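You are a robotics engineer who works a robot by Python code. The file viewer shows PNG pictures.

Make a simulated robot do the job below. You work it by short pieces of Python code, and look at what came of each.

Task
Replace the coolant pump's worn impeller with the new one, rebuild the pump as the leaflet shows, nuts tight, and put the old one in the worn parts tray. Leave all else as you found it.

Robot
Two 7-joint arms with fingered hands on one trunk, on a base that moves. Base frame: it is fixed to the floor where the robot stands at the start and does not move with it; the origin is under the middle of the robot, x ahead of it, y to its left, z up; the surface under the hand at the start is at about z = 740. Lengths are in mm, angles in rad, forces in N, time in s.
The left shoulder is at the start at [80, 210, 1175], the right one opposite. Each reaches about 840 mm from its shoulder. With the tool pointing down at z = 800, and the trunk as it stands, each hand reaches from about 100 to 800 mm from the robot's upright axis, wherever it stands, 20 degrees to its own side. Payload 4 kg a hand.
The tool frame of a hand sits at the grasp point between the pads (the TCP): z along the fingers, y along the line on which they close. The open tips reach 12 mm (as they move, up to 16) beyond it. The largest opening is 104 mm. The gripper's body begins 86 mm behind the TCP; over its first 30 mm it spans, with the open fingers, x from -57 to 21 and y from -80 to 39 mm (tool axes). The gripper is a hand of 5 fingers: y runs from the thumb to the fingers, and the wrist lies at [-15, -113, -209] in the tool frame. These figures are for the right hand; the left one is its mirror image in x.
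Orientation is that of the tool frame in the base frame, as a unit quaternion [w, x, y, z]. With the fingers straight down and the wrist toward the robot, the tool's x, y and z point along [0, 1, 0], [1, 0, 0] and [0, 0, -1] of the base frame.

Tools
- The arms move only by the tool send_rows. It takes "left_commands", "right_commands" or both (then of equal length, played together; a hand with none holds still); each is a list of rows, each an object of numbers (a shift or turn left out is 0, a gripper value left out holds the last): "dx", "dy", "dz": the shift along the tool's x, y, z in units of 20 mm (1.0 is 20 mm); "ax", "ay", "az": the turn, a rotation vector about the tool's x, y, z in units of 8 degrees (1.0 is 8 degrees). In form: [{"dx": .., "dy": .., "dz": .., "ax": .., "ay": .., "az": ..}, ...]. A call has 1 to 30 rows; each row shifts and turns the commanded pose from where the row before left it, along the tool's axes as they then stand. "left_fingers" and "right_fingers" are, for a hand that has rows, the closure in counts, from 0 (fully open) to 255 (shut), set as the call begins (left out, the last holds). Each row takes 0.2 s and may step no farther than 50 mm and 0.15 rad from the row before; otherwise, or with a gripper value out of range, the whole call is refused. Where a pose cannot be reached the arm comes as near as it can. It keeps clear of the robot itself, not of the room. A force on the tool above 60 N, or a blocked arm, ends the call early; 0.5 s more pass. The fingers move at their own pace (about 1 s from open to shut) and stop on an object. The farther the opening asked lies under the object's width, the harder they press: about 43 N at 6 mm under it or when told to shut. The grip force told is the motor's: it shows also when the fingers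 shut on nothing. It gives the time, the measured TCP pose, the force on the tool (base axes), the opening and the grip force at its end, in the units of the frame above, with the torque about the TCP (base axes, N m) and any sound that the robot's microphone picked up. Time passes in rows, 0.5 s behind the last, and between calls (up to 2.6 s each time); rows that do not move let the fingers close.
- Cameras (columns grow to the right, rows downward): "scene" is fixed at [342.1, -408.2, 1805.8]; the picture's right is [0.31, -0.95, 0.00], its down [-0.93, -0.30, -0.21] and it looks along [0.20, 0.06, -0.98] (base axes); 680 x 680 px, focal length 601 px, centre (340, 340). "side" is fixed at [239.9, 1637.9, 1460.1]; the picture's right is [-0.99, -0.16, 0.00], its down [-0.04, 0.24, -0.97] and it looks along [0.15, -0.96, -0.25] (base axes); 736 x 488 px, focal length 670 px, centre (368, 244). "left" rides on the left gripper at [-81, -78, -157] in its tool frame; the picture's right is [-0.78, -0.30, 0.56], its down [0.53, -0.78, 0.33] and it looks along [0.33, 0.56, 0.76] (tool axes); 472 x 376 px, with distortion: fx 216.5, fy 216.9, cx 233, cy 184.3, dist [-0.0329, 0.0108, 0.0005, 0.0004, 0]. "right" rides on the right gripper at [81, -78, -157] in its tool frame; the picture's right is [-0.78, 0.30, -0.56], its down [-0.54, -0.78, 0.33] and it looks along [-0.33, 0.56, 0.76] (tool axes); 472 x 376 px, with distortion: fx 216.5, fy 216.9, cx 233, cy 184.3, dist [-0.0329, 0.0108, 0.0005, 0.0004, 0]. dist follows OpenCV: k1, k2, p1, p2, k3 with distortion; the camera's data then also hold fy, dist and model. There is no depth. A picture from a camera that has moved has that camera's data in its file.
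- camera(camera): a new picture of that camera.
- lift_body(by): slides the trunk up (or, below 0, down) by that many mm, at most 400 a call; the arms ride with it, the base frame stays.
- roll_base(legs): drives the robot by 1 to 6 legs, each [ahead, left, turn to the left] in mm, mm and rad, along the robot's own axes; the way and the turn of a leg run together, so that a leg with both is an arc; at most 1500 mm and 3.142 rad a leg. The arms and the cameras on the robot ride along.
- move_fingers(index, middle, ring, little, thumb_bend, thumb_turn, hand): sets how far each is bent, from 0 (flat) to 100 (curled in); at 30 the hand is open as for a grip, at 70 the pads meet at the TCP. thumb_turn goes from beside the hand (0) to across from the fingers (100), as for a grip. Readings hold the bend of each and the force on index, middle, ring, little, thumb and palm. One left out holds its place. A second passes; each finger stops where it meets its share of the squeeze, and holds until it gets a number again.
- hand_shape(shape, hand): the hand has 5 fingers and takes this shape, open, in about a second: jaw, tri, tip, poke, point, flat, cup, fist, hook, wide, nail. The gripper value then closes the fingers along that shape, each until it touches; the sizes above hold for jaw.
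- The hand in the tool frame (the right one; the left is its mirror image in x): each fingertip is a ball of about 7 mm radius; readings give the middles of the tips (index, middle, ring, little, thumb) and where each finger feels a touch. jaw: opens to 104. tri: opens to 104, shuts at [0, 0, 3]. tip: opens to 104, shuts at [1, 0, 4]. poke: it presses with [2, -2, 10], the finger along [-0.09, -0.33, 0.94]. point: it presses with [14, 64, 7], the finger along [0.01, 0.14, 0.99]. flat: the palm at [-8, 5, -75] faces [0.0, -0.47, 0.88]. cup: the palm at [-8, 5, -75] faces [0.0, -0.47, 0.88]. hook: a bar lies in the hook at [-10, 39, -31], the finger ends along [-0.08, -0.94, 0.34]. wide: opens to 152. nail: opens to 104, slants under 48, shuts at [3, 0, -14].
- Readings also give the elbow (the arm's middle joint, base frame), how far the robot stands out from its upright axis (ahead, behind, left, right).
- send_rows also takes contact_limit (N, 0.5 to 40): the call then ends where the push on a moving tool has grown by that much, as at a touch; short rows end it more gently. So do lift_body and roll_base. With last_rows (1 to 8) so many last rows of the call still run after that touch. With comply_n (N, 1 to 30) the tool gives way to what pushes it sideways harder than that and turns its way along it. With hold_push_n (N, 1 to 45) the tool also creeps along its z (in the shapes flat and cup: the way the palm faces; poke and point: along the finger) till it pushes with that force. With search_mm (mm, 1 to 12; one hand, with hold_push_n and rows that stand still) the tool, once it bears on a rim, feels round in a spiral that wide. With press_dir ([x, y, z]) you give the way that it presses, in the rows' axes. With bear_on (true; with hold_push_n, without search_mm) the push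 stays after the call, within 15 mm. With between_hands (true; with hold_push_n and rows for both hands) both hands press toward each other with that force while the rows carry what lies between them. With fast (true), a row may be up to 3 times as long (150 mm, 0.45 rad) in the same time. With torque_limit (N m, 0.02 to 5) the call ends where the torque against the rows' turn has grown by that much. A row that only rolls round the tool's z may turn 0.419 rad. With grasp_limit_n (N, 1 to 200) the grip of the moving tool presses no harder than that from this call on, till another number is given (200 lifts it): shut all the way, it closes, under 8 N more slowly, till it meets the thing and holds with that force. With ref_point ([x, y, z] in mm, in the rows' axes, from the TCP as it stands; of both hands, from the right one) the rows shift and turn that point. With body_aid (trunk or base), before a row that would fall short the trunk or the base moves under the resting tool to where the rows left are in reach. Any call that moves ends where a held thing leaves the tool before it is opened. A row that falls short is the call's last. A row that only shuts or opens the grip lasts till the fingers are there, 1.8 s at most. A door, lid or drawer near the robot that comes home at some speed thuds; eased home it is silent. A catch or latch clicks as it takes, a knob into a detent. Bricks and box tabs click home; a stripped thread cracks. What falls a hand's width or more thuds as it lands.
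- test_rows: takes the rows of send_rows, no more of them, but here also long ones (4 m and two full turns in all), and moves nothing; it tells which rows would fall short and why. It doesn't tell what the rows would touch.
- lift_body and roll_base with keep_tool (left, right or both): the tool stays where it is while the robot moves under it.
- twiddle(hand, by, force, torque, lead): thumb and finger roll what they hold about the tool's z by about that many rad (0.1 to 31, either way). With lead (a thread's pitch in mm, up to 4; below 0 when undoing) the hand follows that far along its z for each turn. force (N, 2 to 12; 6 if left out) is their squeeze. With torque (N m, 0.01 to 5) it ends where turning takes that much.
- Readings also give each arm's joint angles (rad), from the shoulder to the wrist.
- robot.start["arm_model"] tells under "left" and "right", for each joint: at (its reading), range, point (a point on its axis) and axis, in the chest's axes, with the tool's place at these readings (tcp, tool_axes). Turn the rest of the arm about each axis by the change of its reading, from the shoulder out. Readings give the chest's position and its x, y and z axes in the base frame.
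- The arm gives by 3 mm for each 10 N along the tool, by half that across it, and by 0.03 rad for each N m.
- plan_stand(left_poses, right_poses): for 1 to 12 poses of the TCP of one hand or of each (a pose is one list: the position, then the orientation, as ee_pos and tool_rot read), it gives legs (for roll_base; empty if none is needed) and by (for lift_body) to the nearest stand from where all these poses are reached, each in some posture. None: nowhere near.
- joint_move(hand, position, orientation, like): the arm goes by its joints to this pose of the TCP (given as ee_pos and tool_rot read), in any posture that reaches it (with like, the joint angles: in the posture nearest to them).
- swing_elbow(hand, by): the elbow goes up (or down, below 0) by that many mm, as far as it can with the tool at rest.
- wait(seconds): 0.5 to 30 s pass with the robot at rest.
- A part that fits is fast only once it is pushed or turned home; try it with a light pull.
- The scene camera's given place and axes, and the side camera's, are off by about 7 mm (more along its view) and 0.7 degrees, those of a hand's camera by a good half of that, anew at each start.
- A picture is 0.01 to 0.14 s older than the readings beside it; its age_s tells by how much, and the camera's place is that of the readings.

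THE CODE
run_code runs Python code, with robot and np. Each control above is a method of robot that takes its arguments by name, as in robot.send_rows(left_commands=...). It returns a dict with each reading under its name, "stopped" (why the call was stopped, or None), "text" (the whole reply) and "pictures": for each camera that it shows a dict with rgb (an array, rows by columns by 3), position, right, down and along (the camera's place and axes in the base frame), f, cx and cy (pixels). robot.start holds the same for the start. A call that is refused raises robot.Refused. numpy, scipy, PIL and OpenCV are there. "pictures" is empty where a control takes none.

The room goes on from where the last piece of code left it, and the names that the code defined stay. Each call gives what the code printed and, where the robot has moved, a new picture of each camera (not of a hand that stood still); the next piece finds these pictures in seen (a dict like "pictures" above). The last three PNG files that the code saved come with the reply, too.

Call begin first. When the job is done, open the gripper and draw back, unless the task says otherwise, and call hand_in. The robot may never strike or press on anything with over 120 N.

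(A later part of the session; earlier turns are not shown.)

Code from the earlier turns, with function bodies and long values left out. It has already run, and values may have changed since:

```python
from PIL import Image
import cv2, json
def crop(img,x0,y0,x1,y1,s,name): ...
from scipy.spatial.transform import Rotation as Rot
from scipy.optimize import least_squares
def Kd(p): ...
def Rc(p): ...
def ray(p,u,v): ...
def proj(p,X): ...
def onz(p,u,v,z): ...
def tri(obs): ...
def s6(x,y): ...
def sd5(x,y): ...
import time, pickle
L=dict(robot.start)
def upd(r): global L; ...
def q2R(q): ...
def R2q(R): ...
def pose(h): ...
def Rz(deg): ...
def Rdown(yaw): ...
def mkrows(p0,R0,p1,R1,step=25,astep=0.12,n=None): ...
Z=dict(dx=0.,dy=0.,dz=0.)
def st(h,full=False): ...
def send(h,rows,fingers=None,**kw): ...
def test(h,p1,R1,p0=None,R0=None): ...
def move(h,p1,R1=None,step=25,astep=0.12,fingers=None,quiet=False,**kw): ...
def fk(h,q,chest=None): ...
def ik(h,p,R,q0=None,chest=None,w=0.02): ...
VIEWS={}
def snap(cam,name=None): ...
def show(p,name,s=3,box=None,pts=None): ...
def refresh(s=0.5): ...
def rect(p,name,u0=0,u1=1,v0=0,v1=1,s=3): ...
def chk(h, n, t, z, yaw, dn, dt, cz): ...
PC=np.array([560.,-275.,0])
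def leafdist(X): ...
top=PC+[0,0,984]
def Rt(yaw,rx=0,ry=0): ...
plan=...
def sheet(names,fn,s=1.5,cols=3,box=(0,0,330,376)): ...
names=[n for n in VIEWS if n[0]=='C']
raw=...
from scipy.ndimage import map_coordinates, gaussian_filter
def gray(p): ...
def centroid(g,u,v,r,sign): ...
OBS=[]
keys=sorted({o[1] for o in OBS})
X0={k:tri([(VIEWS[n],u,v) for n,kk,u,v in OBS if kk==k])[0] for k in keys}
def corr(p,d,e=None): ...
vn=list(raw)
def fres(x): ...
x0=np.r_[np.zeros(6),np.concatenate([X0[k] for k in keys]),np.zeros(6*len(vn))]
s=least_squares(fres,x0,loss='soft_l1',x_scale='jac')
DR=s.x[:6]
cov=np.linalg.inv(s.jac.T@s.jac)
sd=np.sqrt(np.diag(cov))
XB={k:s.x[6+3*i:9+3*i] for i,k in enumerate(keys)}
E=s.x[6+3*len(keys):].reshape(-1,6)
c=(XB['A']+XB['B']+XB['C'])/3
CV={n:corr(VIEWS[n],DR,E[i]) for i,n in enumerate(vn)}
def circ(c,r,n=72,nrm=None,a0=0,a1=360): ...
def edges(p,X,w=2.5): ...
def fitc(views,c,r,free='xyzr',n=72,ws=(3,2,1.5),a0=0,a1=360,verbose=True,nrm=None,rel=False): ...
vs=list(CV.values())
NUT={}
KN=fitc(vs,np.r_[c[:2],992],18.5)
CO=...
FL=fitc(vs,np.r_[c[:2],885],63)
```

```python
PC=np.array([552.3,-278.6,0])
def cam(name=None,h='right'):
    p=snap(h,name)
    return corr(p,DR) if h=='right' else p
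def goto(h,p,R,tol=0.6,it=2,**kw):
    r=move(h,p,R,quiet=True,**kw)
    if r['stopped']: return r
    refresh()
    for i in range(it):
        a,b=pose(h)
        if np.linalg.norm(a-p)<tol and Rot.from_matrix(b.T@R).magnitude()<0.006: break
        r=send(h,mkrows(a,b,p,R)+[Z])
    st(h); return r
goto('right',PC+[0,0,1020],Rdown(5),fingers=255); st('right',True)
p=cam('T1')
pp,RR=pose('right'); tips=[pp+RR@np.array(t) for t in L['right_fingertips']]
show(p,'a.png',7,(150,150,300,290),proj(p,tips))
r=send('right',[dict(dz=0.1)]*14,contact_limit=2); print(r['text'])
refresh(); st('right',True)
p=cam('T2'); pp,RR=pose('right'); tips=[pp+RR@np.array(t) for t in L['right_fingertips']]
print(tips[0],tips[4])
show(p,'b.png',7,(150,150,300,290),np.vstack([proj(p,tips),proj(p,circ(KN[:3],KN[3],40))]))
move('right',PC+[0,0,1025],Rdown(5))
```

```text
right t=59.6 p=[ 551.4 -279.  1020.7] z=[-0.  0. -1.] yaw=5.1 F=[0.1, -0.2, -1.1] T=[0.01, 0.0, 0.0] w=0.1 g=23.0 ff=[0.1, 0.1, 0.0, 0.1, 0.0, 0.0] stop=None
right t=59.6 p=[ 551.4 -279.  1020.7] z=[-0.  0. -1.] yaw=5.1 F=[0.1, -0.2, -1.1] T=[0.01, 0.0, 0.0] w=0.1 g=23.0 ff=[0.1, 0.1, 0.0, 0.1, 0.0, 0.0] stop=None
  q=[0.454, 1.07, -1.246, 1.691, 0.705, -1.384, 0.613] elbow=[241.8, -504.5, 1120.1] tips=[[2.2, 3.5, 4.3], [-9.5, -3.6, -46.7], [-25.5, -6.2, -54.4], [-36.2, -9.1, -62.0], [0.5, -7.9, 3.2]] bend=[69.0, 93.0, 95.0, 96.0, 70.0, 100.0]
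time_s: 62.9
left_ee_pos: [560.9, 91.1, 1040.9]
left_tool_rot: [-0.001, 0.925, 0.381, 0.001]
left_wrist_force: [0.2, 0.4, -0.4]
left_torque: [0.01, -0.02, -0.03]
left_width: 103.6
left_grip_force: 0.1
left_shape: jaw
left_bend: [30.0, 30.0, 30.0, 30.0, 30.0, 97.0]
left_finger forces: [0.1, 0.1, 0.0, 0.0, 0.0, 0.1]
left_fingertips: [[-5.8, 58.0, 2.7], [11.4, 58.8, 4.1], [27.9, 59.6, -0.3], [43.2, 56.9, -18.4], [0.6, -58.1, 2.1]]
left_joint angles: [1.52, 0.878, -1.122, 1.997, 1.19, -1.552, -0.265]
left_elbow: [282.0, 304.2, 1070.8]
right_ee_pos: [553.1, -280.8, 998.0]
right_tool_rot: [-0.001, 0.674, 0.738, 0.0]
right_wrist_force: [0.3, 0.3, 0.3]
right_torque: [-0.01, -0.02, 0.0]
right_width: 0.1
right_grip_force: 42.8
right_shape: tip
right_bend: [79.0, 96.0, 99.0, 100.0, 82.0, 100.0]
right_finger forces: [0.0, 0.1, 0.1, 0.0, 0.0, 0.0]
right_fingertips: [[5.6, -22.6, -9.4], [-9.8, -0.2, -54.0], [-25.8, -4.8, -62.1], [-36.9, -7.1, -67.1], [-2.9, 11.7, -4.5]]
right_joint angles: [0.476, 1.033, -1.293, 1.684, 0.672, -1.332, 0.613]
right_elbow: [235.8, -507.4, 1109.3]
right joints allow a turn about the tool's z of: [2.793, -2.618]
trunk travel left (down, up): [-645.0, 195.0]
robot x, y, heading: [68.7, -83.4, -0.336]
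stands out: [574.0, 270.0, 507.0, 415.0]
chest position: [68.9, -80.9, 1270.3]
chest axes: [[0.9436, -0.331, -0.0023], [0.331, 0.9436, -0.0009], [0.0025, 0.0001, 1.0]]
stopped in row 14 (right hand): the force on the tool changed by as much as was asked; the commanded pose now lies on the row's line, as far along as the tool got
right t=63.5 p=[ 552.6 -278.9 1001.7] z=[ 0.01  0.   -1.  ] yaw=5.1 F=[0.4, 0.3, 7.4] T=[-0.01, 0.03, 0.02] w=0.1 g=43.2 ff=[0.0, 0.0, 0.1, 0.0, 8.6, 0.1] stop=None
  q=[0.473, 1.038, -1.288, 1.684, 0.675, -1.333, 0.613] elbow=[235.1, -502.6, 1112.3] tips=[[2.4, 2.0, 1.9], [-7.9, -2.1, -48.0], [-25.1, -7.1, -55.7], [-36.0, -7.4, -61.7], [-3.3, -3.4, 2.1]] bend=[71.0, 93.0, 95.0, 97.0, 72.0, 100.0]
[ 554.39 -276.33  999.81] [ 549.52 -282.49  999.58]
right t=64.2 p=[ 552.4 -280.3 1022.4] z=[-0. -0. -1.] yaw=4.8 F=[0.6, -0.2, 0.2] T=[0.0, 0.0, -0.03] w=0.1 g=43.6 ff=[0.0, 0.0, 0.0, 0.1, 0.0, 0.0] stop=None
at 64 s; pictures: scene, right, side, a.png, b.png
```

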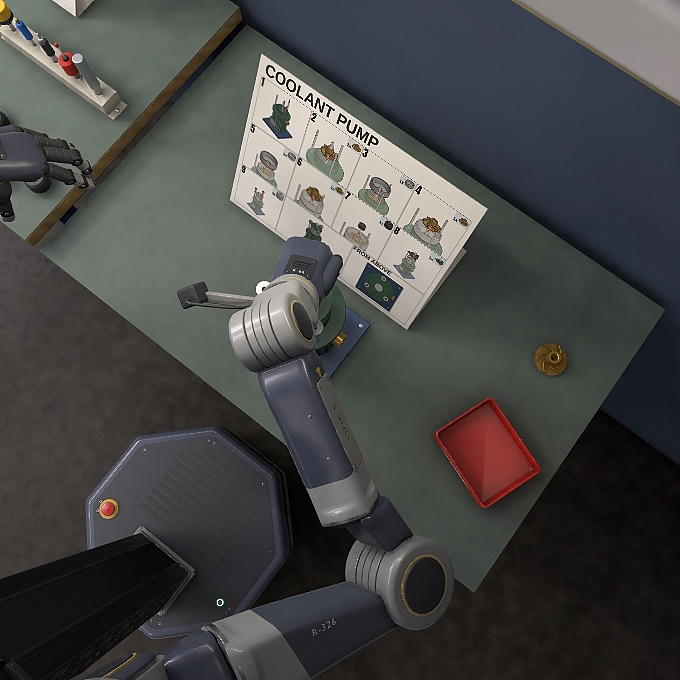

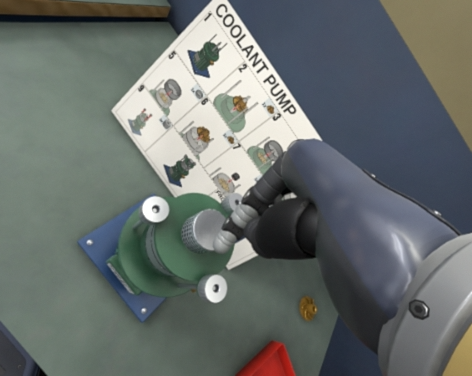

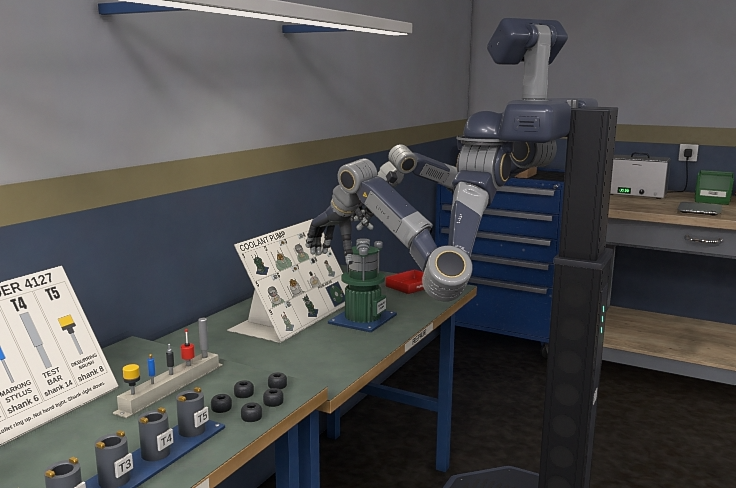

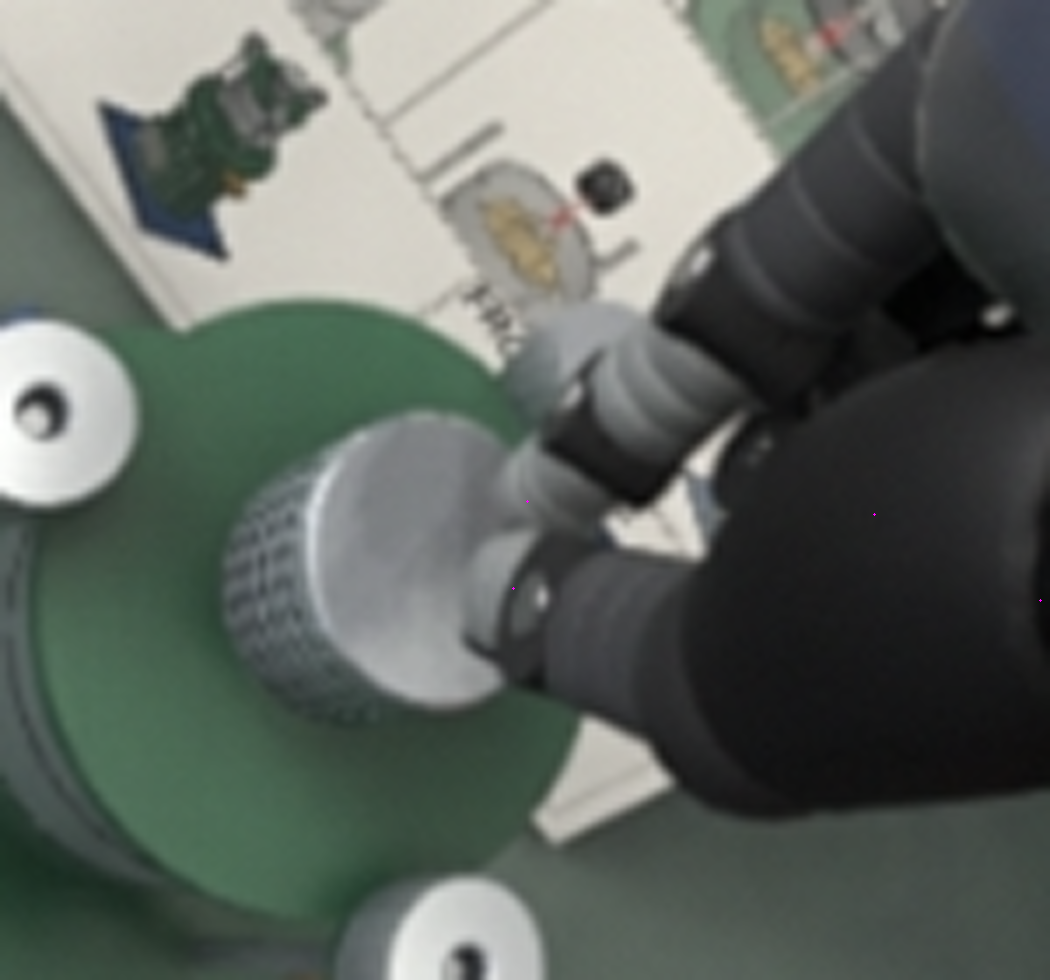

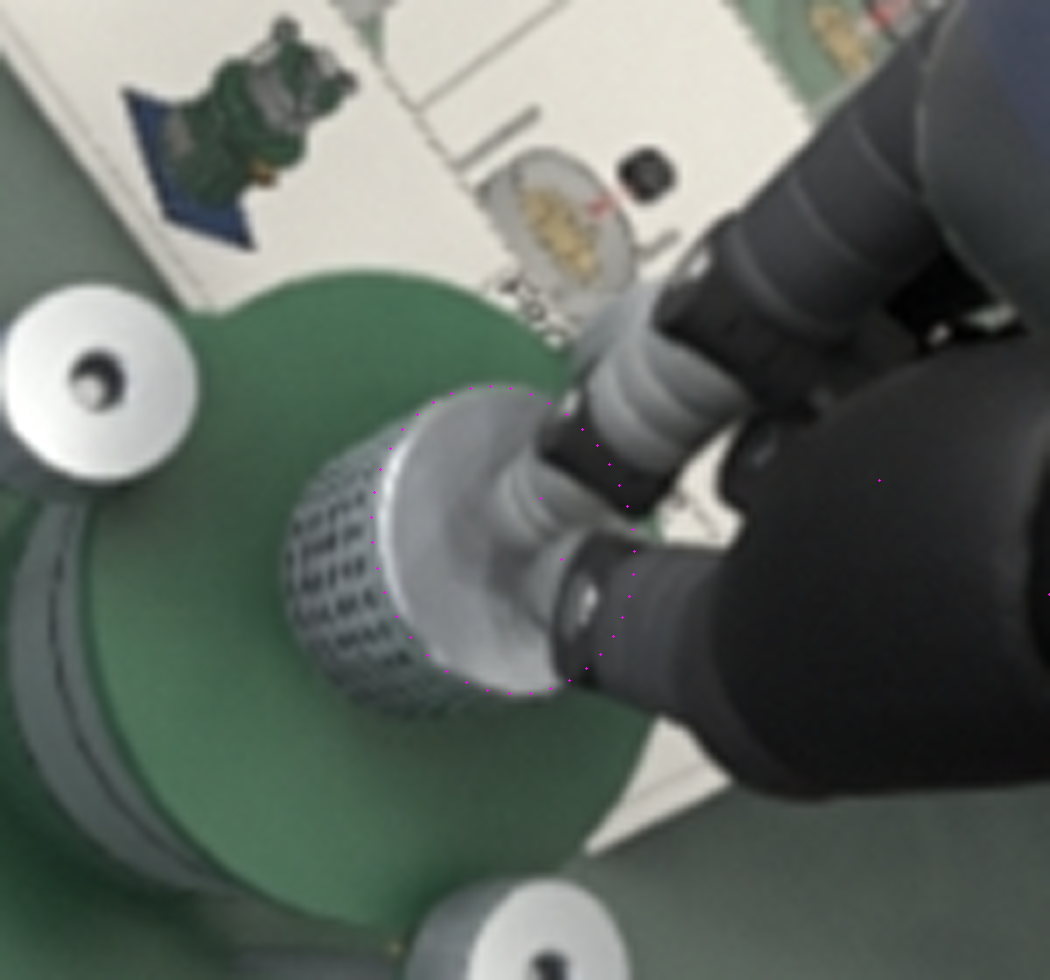

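```python
def cnt(w): return int(np.clip(round(255*(1-w/104)),0,255))
def grip(w,n=4,h='right',**kw):
    r=send(h,[Z]*n,fingers=cnt(w),**kw); return r
def tips():
    t=np.array(L['right_fingertips']); return t[0],t[4]
def pt():
    a,b=tips(); print('  index',a,'thumb',b,'mid',(a+b)/2,'w',L['right_width'],'g',L['right_grip_force'],'ff',L['right_finger forces'])
def intool(X):
    p,R=pose('right'); return (np.array(X)-p)@R
grip(40,6,grasp_limit_n=10); pt()
goto('right',NUT['A'][:3]+[0,0,25],Rdown(10)); pt()
p=cam('A0'); x=fitc([p],NUT['A'][:3],12.03,'xy'); print('nut in tool',intool(x[:3]))
x2=fitc([p],CO[:3],45.93,'xy'); x3=fitc([p],CO[:3],45.93,'xyz')
pp,RR=pose('right'); 
show(p,'a.png',7,(140,150,300,300),np.vstack([proj(p,[pp+RR@t for t in tips()]),proj(p,circ(x[:3],x[3],40))]))
```

```text
index [ 0.7 26.7  4.3] thumb [ -0.1 -28.4   3.4] mid [ 0.3  -0.85  3.85] w 37.4 g 0.0 ff [0.1, 0.0, 0.1, 0.0, 0.0, 0.0]
right t=69.4 p=[ 544.  -225.9 1004.8] z=[ 0.01  0.   -1.  ] yaw=10.4 F=[-0.1, -0.4, 0.0] T=[0.01, -0.04, 0.03] w=37.4 g=0.0 ff=[0.0, 0.1, 0.0, 0.0, 0.1, 0.0] stop=None
  index [ 0.7 26.7  4.3] thumb [ -0.1 -28.4   3.4] mid [ 0.3  -0.85  3.85] w 37.4 g 0.0 ff [0.0, 0.1, 0.0, 0.0, 0.1, 0.0]
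fit [ 542.9  -225.25  978.67   12.03] med 0.06 n 51
nut in tool [ 0.77 -1.12 26.12]
fit [ 552.7  -278.66  962.05   45.93] med 0.09 n 37
fit [ 552.57 -278.62  962.41   45.93] med 0.11 n 36
at 69 s; pictures: scene, right, side, a.png
```

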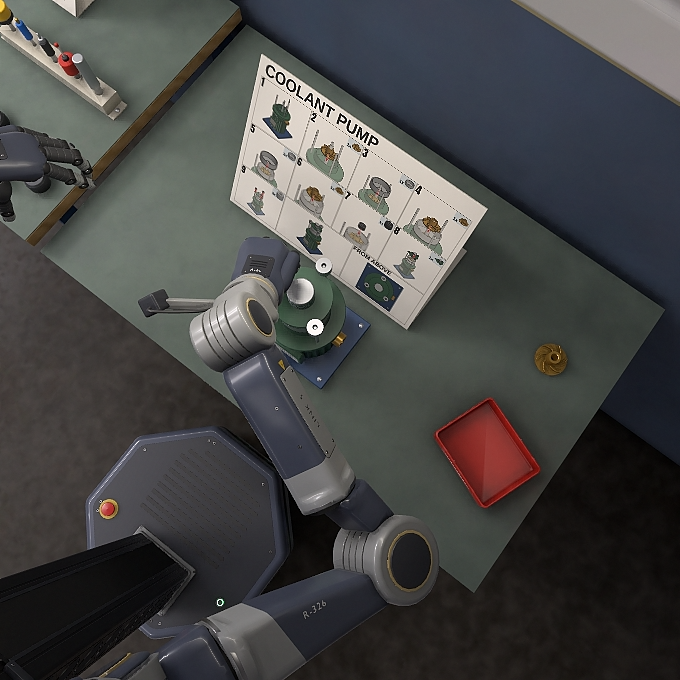

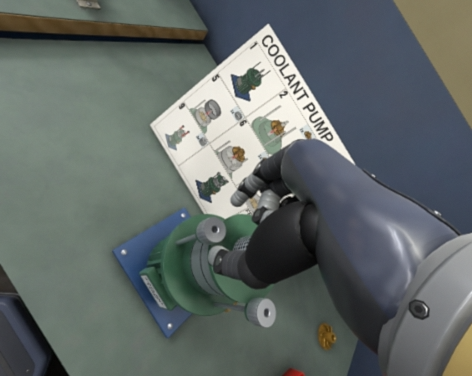

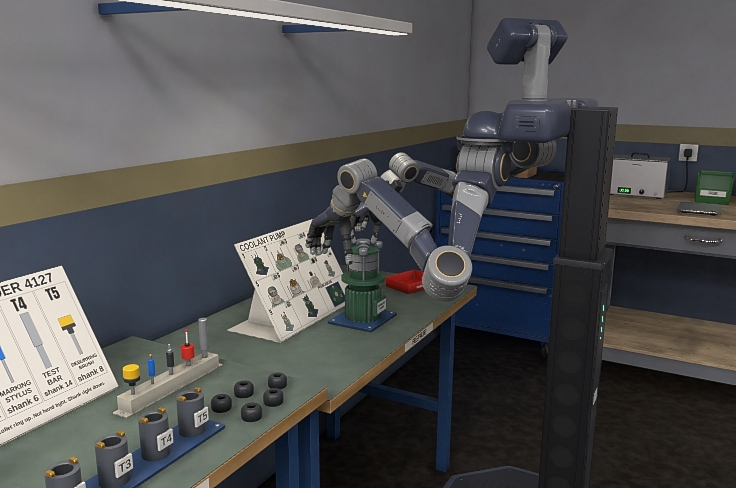

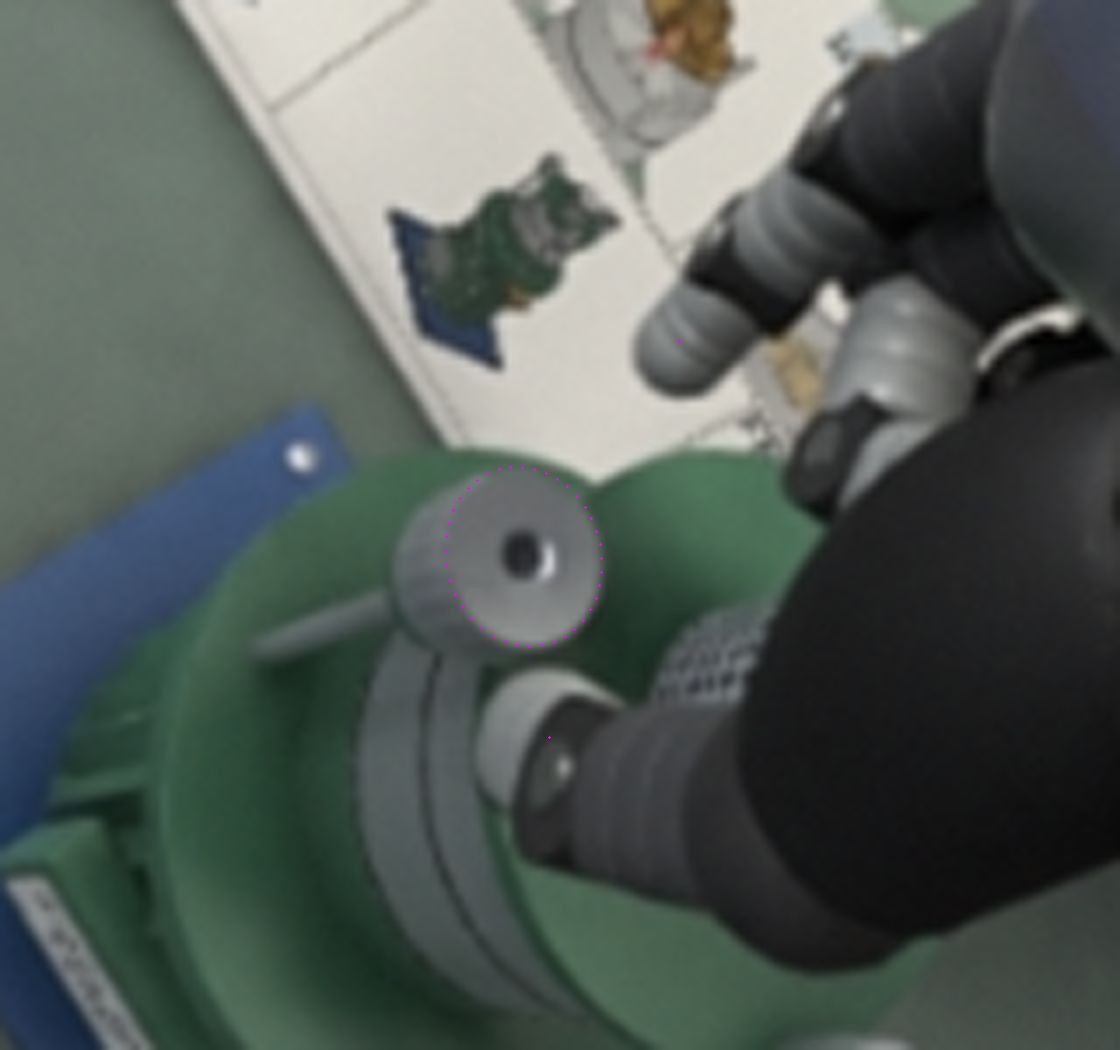

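```python
r=move('right',np.r_[NUT['A'][:2],976],Rdown(10),step=5,contact_limit=4); refresh(); st('right')
p=cam('A1'); x=fitc([p],NUT['A'][:3],12.03,'xy'); print('nut in tool',intool(x[:3]))
show(p,'a.png',7,(140,150,300,300),proj(p,circ(x[:3],x[3],40)))
```

```text
right t=71.0 p=[ 542.2 -226.7  975.3] z=[ 0.   -0.01 -1.  ] yaw=10.0 F=[-0.6, 0.5, -0.4] T=[0.01, 0.0, 0.01] w=37.4 g=0.0 ff=[0.1, 0.1, 0.0, 0.0, 0.0, 0.1] stop=None
right t=71.5 p=[ 542.2 -226.4  975.6] z=[ 0. -0. -1.] yaw=10.0 F=[0.3, -0.1, 0.6] T=[-0.02, 0.01, -0.02] w=37.4 g=0.1 ff=[0.1, 0.0, 0.0, 0.0, 0.1, 0.0] stop=None
fit [ 542.16 -225.74  978.67   12.03] med 0.17 n 66
nut in tool [ 0.64  0.08 -3.08]
at 72 s; pictures: scene, right, side, a.png
```

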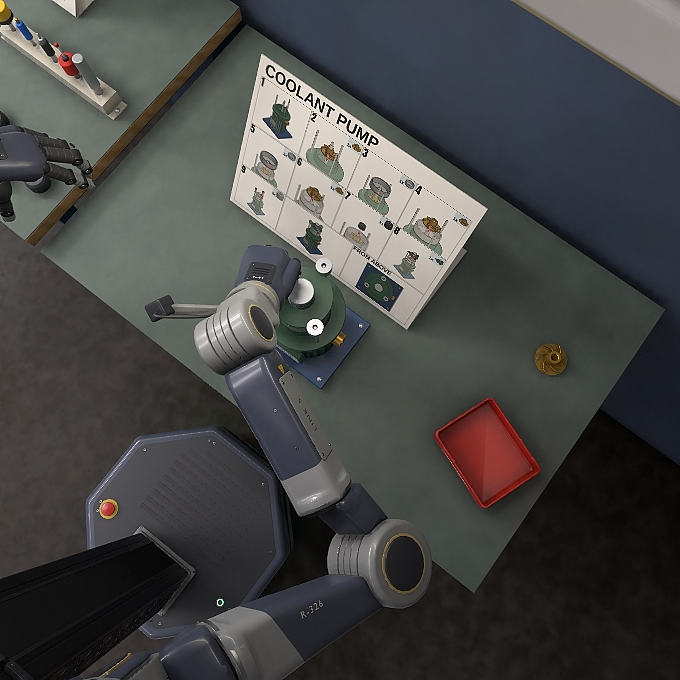

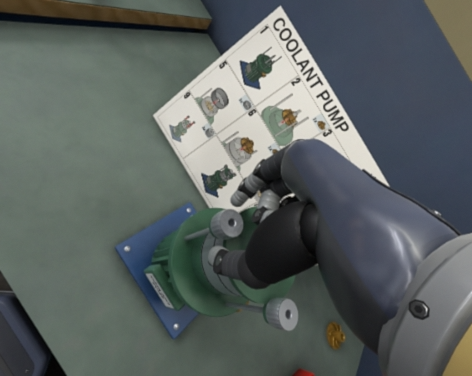

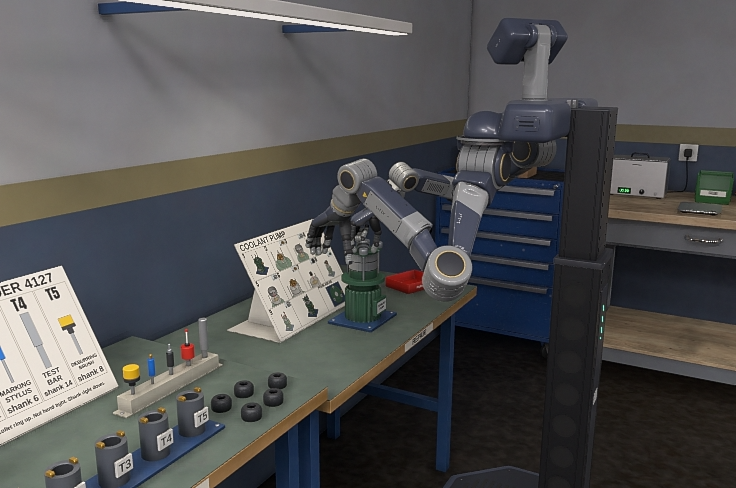

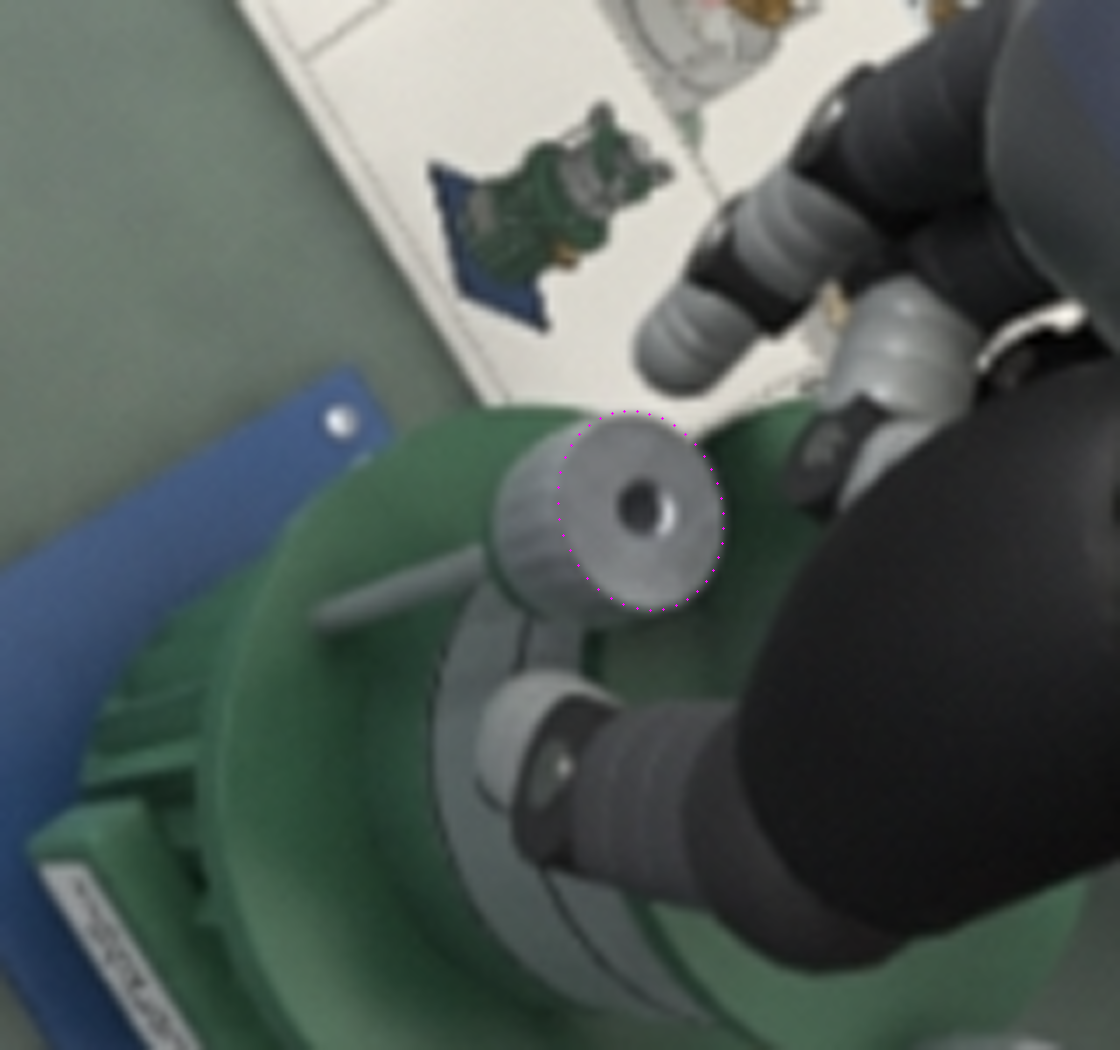

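```python
r=send('right',[Z]*6,fingers=255,grasp_limit_n=20); st('right'); pt()
for i in range(8):
    r=send('right',[dict(az=-0.3),Z,Z,Z]); st('right'); pt()
    if r['stopped']: break
print(r['text'][-600:])
p=cam('A2'); show(p,'a.png',7,(140,150,300,300))
```

```text
right t=74.3 p=[ 542.2 -226.7  975.4] z=[ 0.   -0.01 -1.  ] yaw=9.8 F=[2.4, -1.8, 0.5] T=[0.01, -0.07, -0.01] w=15.8 g=20.2 ff=[20.1, 0.1, 0.0, 0.0, 17.8, 0.0] stop=None
  index [ 0.9 15.8  3.7] thumb [  0.6 -15.3   3. ] mid [0.75 0.25 3.35] w 15.8 g 20.2 ff [20.1, 0.1, 0.0, 0.0, 17.8, 0.0]
right t=75.2 p=[ 542.1 -226.6  975.3] z=[ 0.   -0.01 -1.  ] yaw=12.3 F=[2.3, -1.3, 0.3] T=[-0.09, -0.01, -0.04] w=15.8 g=20.2 ff=[20.0, 0.0, 0.0, 0.0, 18.1, 0.0] stop=None
  index [ 0.9 15.8  3.7] thumb [  0.6 -15.3   3. ] mid [0.75 0.25 3.35] w 15.8 g 20.2 ff [20.0, 0.0, 0.0, 0.0, 18.1, 0.0]
right t=76.1 p=[ 542.1 -226.6  975.3] z=[ 0.   -0.01 -1.  ] yaw=14.6 F=[2.9, -0.9, 0.2] T=[0.01, 0.0, -0.02] w=15.8 g=20.3 ff=[20.2, 0.0, 0.0, 0.1, 17.9, 0.0] stop=None
  index [ 0.7 15.7  3.3] thumb [  0.6 -15.3   3. ] mid [0.65 0.2  3.15] w 15.8 g 20.3 ff [20.2, 0.0, 0.0, 0.1, 17.9, 0.0]
right t=77.0 p=[ 542.2 -226.6  975.3] z=[ 0. -0. -1.] yaw=17.0 F=[2.1, -1.3, -0.2] T=[0.01, -0.01, -0.05] w=15.8 g=20.1 ff=[20.1, 0.0, 0.0, 0.0, 18.1, 0.0] stop=None
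  index [ 0.7 15.7  3.3] thumb [  0.6 -15.3   3. ] mid [0.65 0.2  3.15] w 15.8 g 20.1 ff [20.1, 0.0, 0.0, 0.0, 18.1, 0.0]
right t=77.9 p=[ 542.2 -226.6  975.3] z=[ 0. -0. -1.] yaw=19.2 F=[2.2, -2.1, -1.1] T=[0.01, -0.04, -0.03] w=15.8 g=20.2 ff=[20.1, 0.1, 0.0, 0.0, 18.0, 0.0] stop=None
  index [ 0.7 15.7  3.3] thumb [  0.6 -15.3   3. ] mid [0.65 0.2  3.15] w 15.8 g 20.2 ff [20.1, 0.1, 0.0, 0.0, 18.0, 0.0]
right t=78.8 p=[ 542.1 -226.3  975.5] z=[ 0. -0. -1.] yaw=21.6 F=[2.7, -2.3, -0.1] T=[-0.02, -0.05, -0.04] w=15.8 g=20.0 ff=[20.1, 0.1, 0.0, 0.0, 17.9, 0.0] stop=None
  index [ 0.7 15.7  3.3] thumb [  0.6 -15.3   3. ] mid [0.65 0.2  3.15] w 15.8 g 20.0 ff [20.1, 0.1, 0.0, 0.0, 17.9, 0.0]
right t=79.7 p=[ 542.1 -226.4  975.3] z=[ 0.  0. -1.] yaw=24.1 F=[2.7, -1.3, 0.3] T=[-0.02, -0.05, -0.04] w=15.8 g=20.2 ff=[20.1, 0.0, 0.0, 0.0, 18.2, 0.1] stop=None
  index [ 0.7 15.7  3.3] thumb [  0.6 -15.3   3. ] mid [0.65 0.2  3.15] w 15.8 g 20.2 ff [20.1, 0.0, 0.0, 0.0, 18.2, 0.1]
right t=80.6 p=[ 542.2 -226.4  975.3] z=[ 0. -0. -1.] yaw=26.6 F=[3.1, -1.5, -0.1] T=[0.01, 0.0, -0.01] w=15.8 g=19.9 ff=[20.1, 0.0, 0.0, 0.0, 18.3, 0.0] stop=None
  index [ 0.7 15.7  3.3] thumb [  0.6 -15.3   3. ] mid [0.65 0.2  3.15] w 15.8 g 19.9 ff [20.1, 0.0, 0.0, 0.0, 18.3, 0.0]
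right t=81.5 p=[ 542.4 -226.4  975.3] z=[ 0.  0. -1.] yaw=28.8 F=[0.7, -2.4, 0.3] T=[0.02, 0.0, -0.04] w=15.7 g=20.2 ff=[19.1, 0.0, 0.0, 0.0, 19.4, 0.0] stop=None
  index [ 0.5 16.3  4.2] thumb [  0.6 -15.3   3. ] mid [0.55 0.5  3.6 ] w 15.7 g 20.2 ff [19.1, 0.0, 0.0, 0.0, 19.4, 0.0]
ps: [[0.5, 16.3, 4.2], [-9.0, -2.6, -58.0], [-25.4, -3.8, -65.7], [-36.5, -6.2, -70.8], [0.6, -15.3, 3.0]]
right_touch: [[0.8, 11.7, 4.2], -, -, -, [-1.2, -10.4, 2.9]]
right_joint angles: [0.438, 1.026, -1.344, 1.625, 0.88, -1.162, 0.232]
right_elbow: [239.6, -498.7, 1112.0]
right joints allow a turn about the tool's z of: [2.967, -2.443]
trunk travel left (down, up): [-645.0, 195.0]
robot x, y, heading: [68.7, -83.4, -0.336]
stands out: [558.0, 270.0, 506.0, 406.0]
chest position: [70.4, -82.3, 1269.3]
chest axes: [[0.9436, -0.3311, -0.0026], [0.3311, 0.9436, -0.0005], [0.0026, -0.0004, 1.0]]
at 82 s; pictures: scene, right, side, a.png
```

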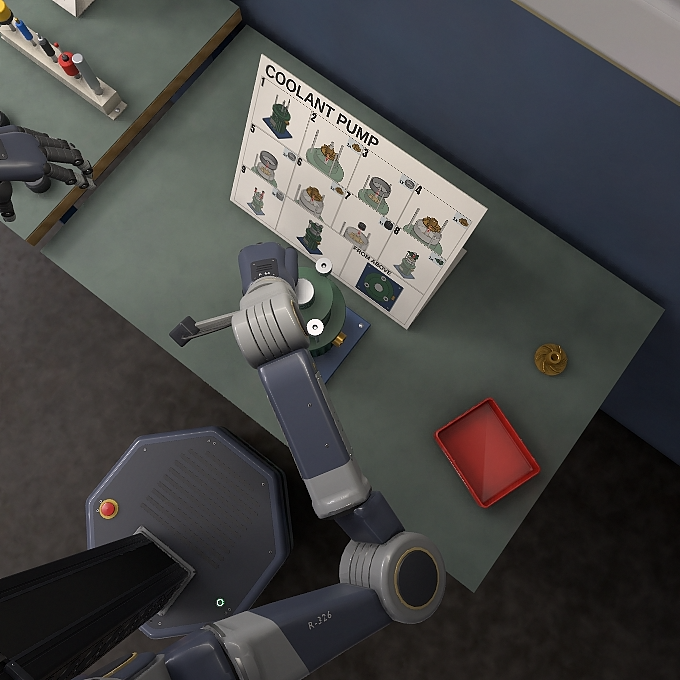

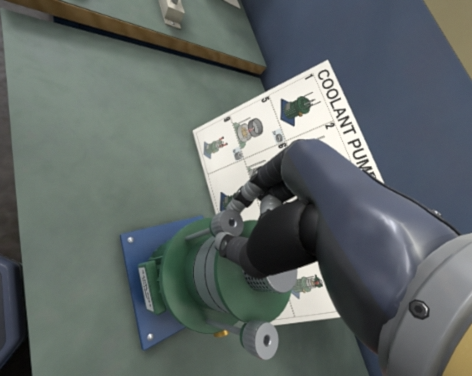

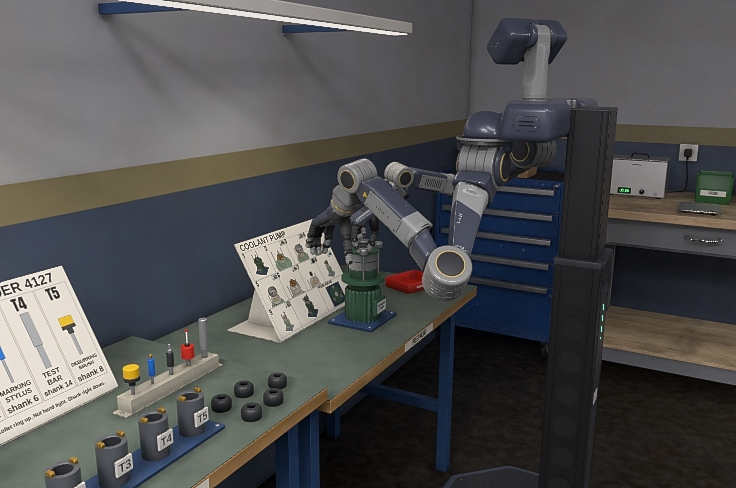

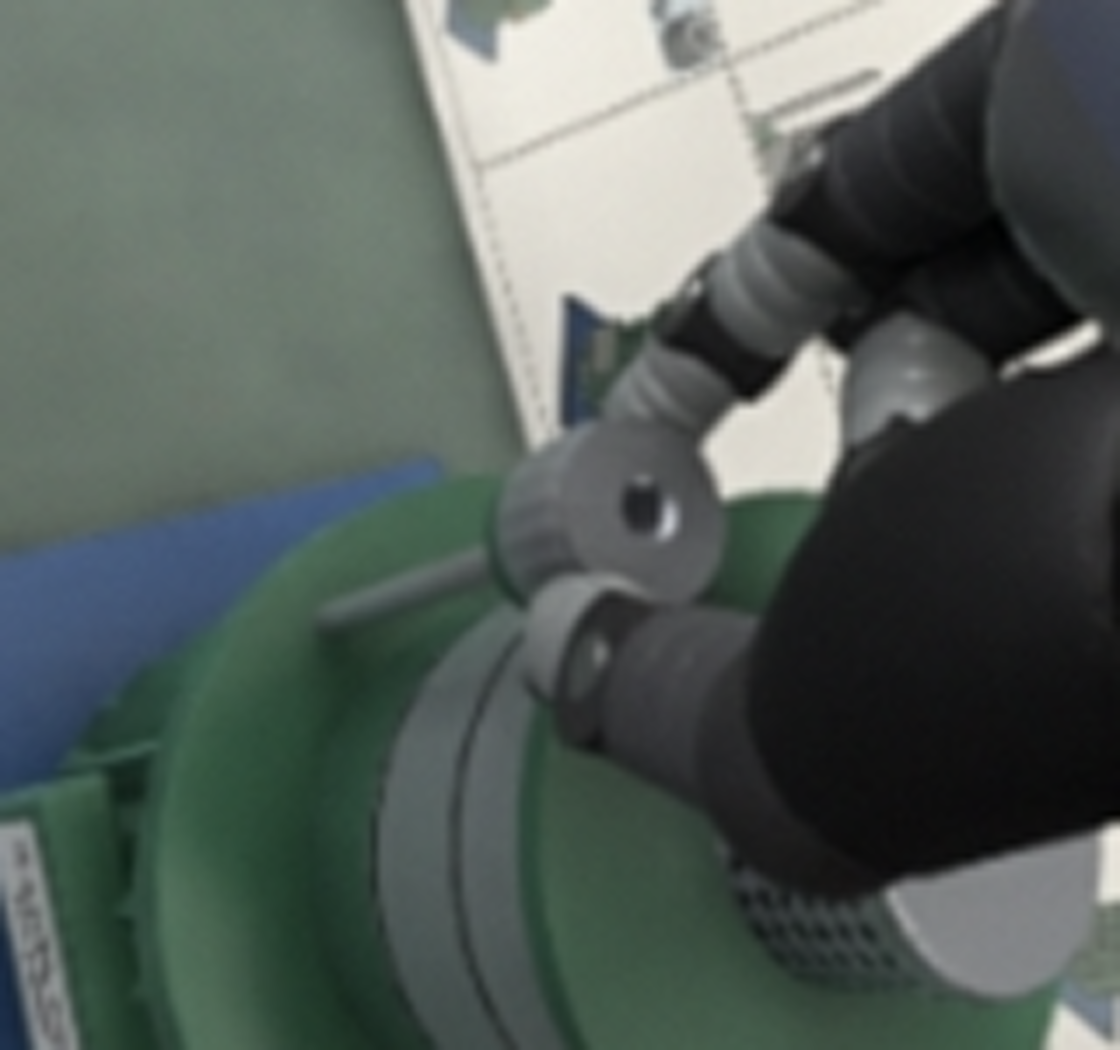

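```python
grip(36,5,grasp_limit_n=12)
move('right',np.r_[NUT['A'][:2],975.5],Rdown(10)); refresh()
r=upd(robot.twiddle(hand='right',by=-6.28,force=8,lead=-1.0)); print(r['text'][-700:]); st('right'); pt()
p=cam('A3'); x=fitc([p],NUT['A'][:3]+[0,0,1],12.03,'z'); print('nut in tool',intool(x[:3]))
show(p,'a.png',7,(140,150,300,300),proj(p,circ(x[:3],x[3],40)))
```

```text
right t=84.6 p=[ 544.5 -227.1  975.7] z=[ 0.   -0.01 -1.  ] yaw=10.1 F=[-0.3, 0.6, -0.1] T=[-0.01, 0.03, 0.03] w=36.7 g=0.0 ff=[0.0, 0.0, 0.0, 0.0, 0.1, 0.0] stop=None
.0
right_grip_force: 8.4
right_shape: tip
right_bend: [70.0, 99.0, 100.0, 100.0, 70.0, 100.0]
right_finger forces: [0.1, 0.0, 0.0, 0.1, 0.1, 0.0]
right_fingertips: [[1.8, 1.6, 2.7], [-9.4, -2.4, -55.8], [-24.1, -4.8, -63.8], [-36.2, -6.4, -69.4], [-0.3, -9.1, 2.9]]
right_joint angles: [-0.054, 1.187, -0.86, 0.759, 1.456, -1.861, -1.696]
right_elbow: [330.7, -396.6, 1144.4]
trunk travel left (down, up): [-643.0, 197.0]
robot x, y, heading: [68.7, -83.4, -0.336]
stands out: [651.0, 270.0, 508.0, 286.0]
chest position: [71.7, -80.8, 1268.2]
chest axes: [[0.9436, -0.331, -0.0025], [0.331, 0.9436, -0.0012], [0.0028, 0.0003, 1.0]]
fingers rolled: -4.433
strokes: 4
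stopped: the grip shut on nothing
right t=137.8 p=[ 539.2 -212.8  993.2] z=[-0.02  0.01 -1.  ] yaw=121.4 F=[0.6, 0.7, -0.7] T=[0.01, -0.01, -0.03] w=0.0 g=8.4 ff=[0.1, 0.0, 0.0, 0.1, 0.1, 0.0] stop=the grip shut on nothing
  index [1.8 1.6 2.7] thumb [-0.3 -9.1  2.9] mid [ 0.75 -3.75  2.8 ] w 0.0 g 8.4 ff [0.1, 0.0, 0.0, 0.1, 0.1, 0.0]
fit [ 542.64 -225.77  979.89   12.03] med 0.24 n 50
nut in tool [  3.71 -13.11  13.09]
at 138 s; pictures: scene, right, side, a.png
```

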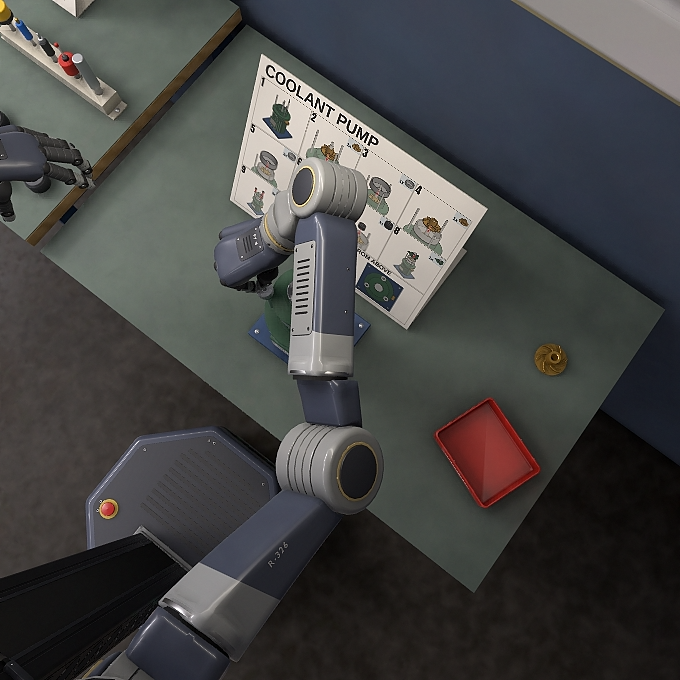

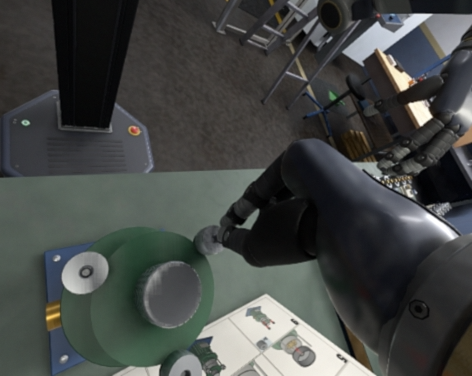

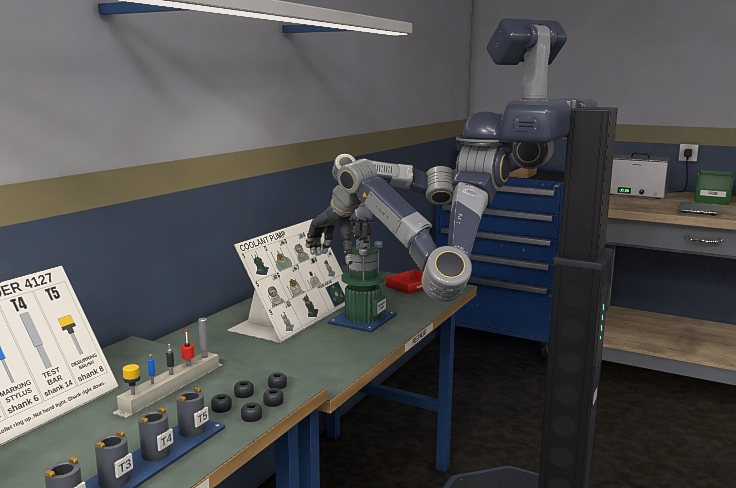

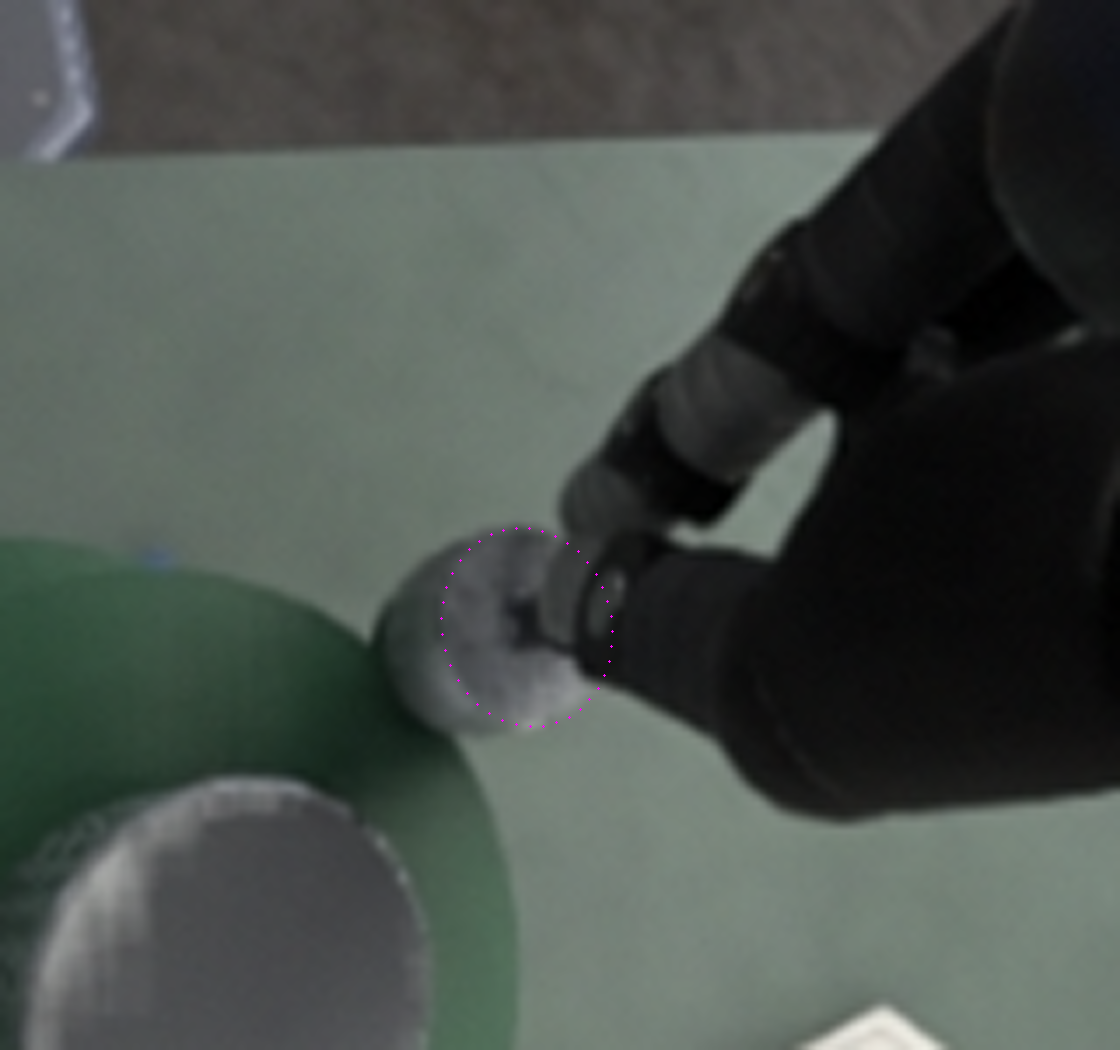

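```python
t0=time.time()
p0,R0=pose('right')
move('right',p0+[0,0,25],R0); grip(36,5,grasp_limit_n=10)
goto('right',np.r_[NUT['A'][:2],1015],Rdown(10),astep=0.1); st('right',True)
def pumpfix(p,verbose=True,feats=None):
    # shift the camera so that fixed pump circles fit
    feats=feats or FEATS
    d=np.zeros(3)
    for w in(3,2,1.5):
        q=dict(p);q['position']=p['position']+d
        ed=[edges(q,circ(f[:3],f[3],int(f[3]*1.5+30)),w) for f in feats]
        def f_(y):
            q=dict(p);q['position']=p['position']+y
            return np.concatenate([(((proj(q,circ(f[:3],f[3],len(e[0])))-e[0])*e[1]).sum(1))[e[2]] for f,e in zip(feats,ed)]+[(y-0)*0.5])
        d=least_squares(f_,d,loss='cauchy',f_scale=0.35).x
    q=dict(p);q['position']=p['position']+d; q['d']=d
    if verbose: print('camera shift',d)
    return q
FEATS=[CO,FL,KN,NUT['B'],NUT['C']]
p=pumpfix(cam('A4')); x=fitc([p],NUT['A'][:3]+[0,0,1],12.03,'z');x=fitc([p],NUT['A'][:3]+[0,0,1],12.03,'xyz')
show(p,'a.png',7,(130,170,290,340),np.vstack([proj(p,circ(f[:3],f[3],40)) for f in FEATS+[x]]))
print(time.time()-t0)
```

```text
right t=138.7 p=[ 539.  -215.1 1018.1] z=[-0.02  0.01 -1.  ] yaw=121.4 F=[-0.4, 0.3, 0.6] T=[0.0, 0.04, -0.03] w=0.0 g=12.6 ff=[0.0, 0.0, 0.0, 0.1, 0.1, 0.1] stop=None
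right t=146.6 p=[ 542.9 -226.1 1014.5] z=[-0.01  0.   -1.  ] yaw=9.8 F=[0.3, 0.9, -0.5] T=[-0.01, -0.03, 0.0] w=34.8 g=0.0 ff=[0.1, 0.1, 0.1, 0.0, 0.1, 0.0] stop=None
right t=146.6 p=[ 542.9 -226.1 1014.5] z=[-0.01  0.   -1.  ] yaw=9.8 F=[0.3, 0.9, -0.5] T=[-0.01, -0.03, 0.0] w=34.8 g=0.0 ff=[0.1, 0.1, 0.1, 0.0, 0.1, 0.0] stop=None
  q=[0.155, 0.789, -0.869, 1.709, 0.433, -1.564, 0.387] elbow=[244.5, -415.7, 1049.5] tips=[[-0.1, 24.4, 3.9], [-9.1, -3.7, -47.1], [-24.8, -7.3, -55.1], [-35.7, -8.3, -62.1], [-0.1, -25.9, 2.3]] bend=[56.0, 93.0, 95.0, 96.0, 56.0, 100.0]
camera shift [ 0.06  1.49 -0.03]
fit [ 542.64 -225.77  979.11   12.03] med 0.3 n 62
fit [ 543.64 -225.94  977.44   12.03] med 0.08 n 62
7.007087469100952
at 147 s; pictures: scene, right, side, a.png
```

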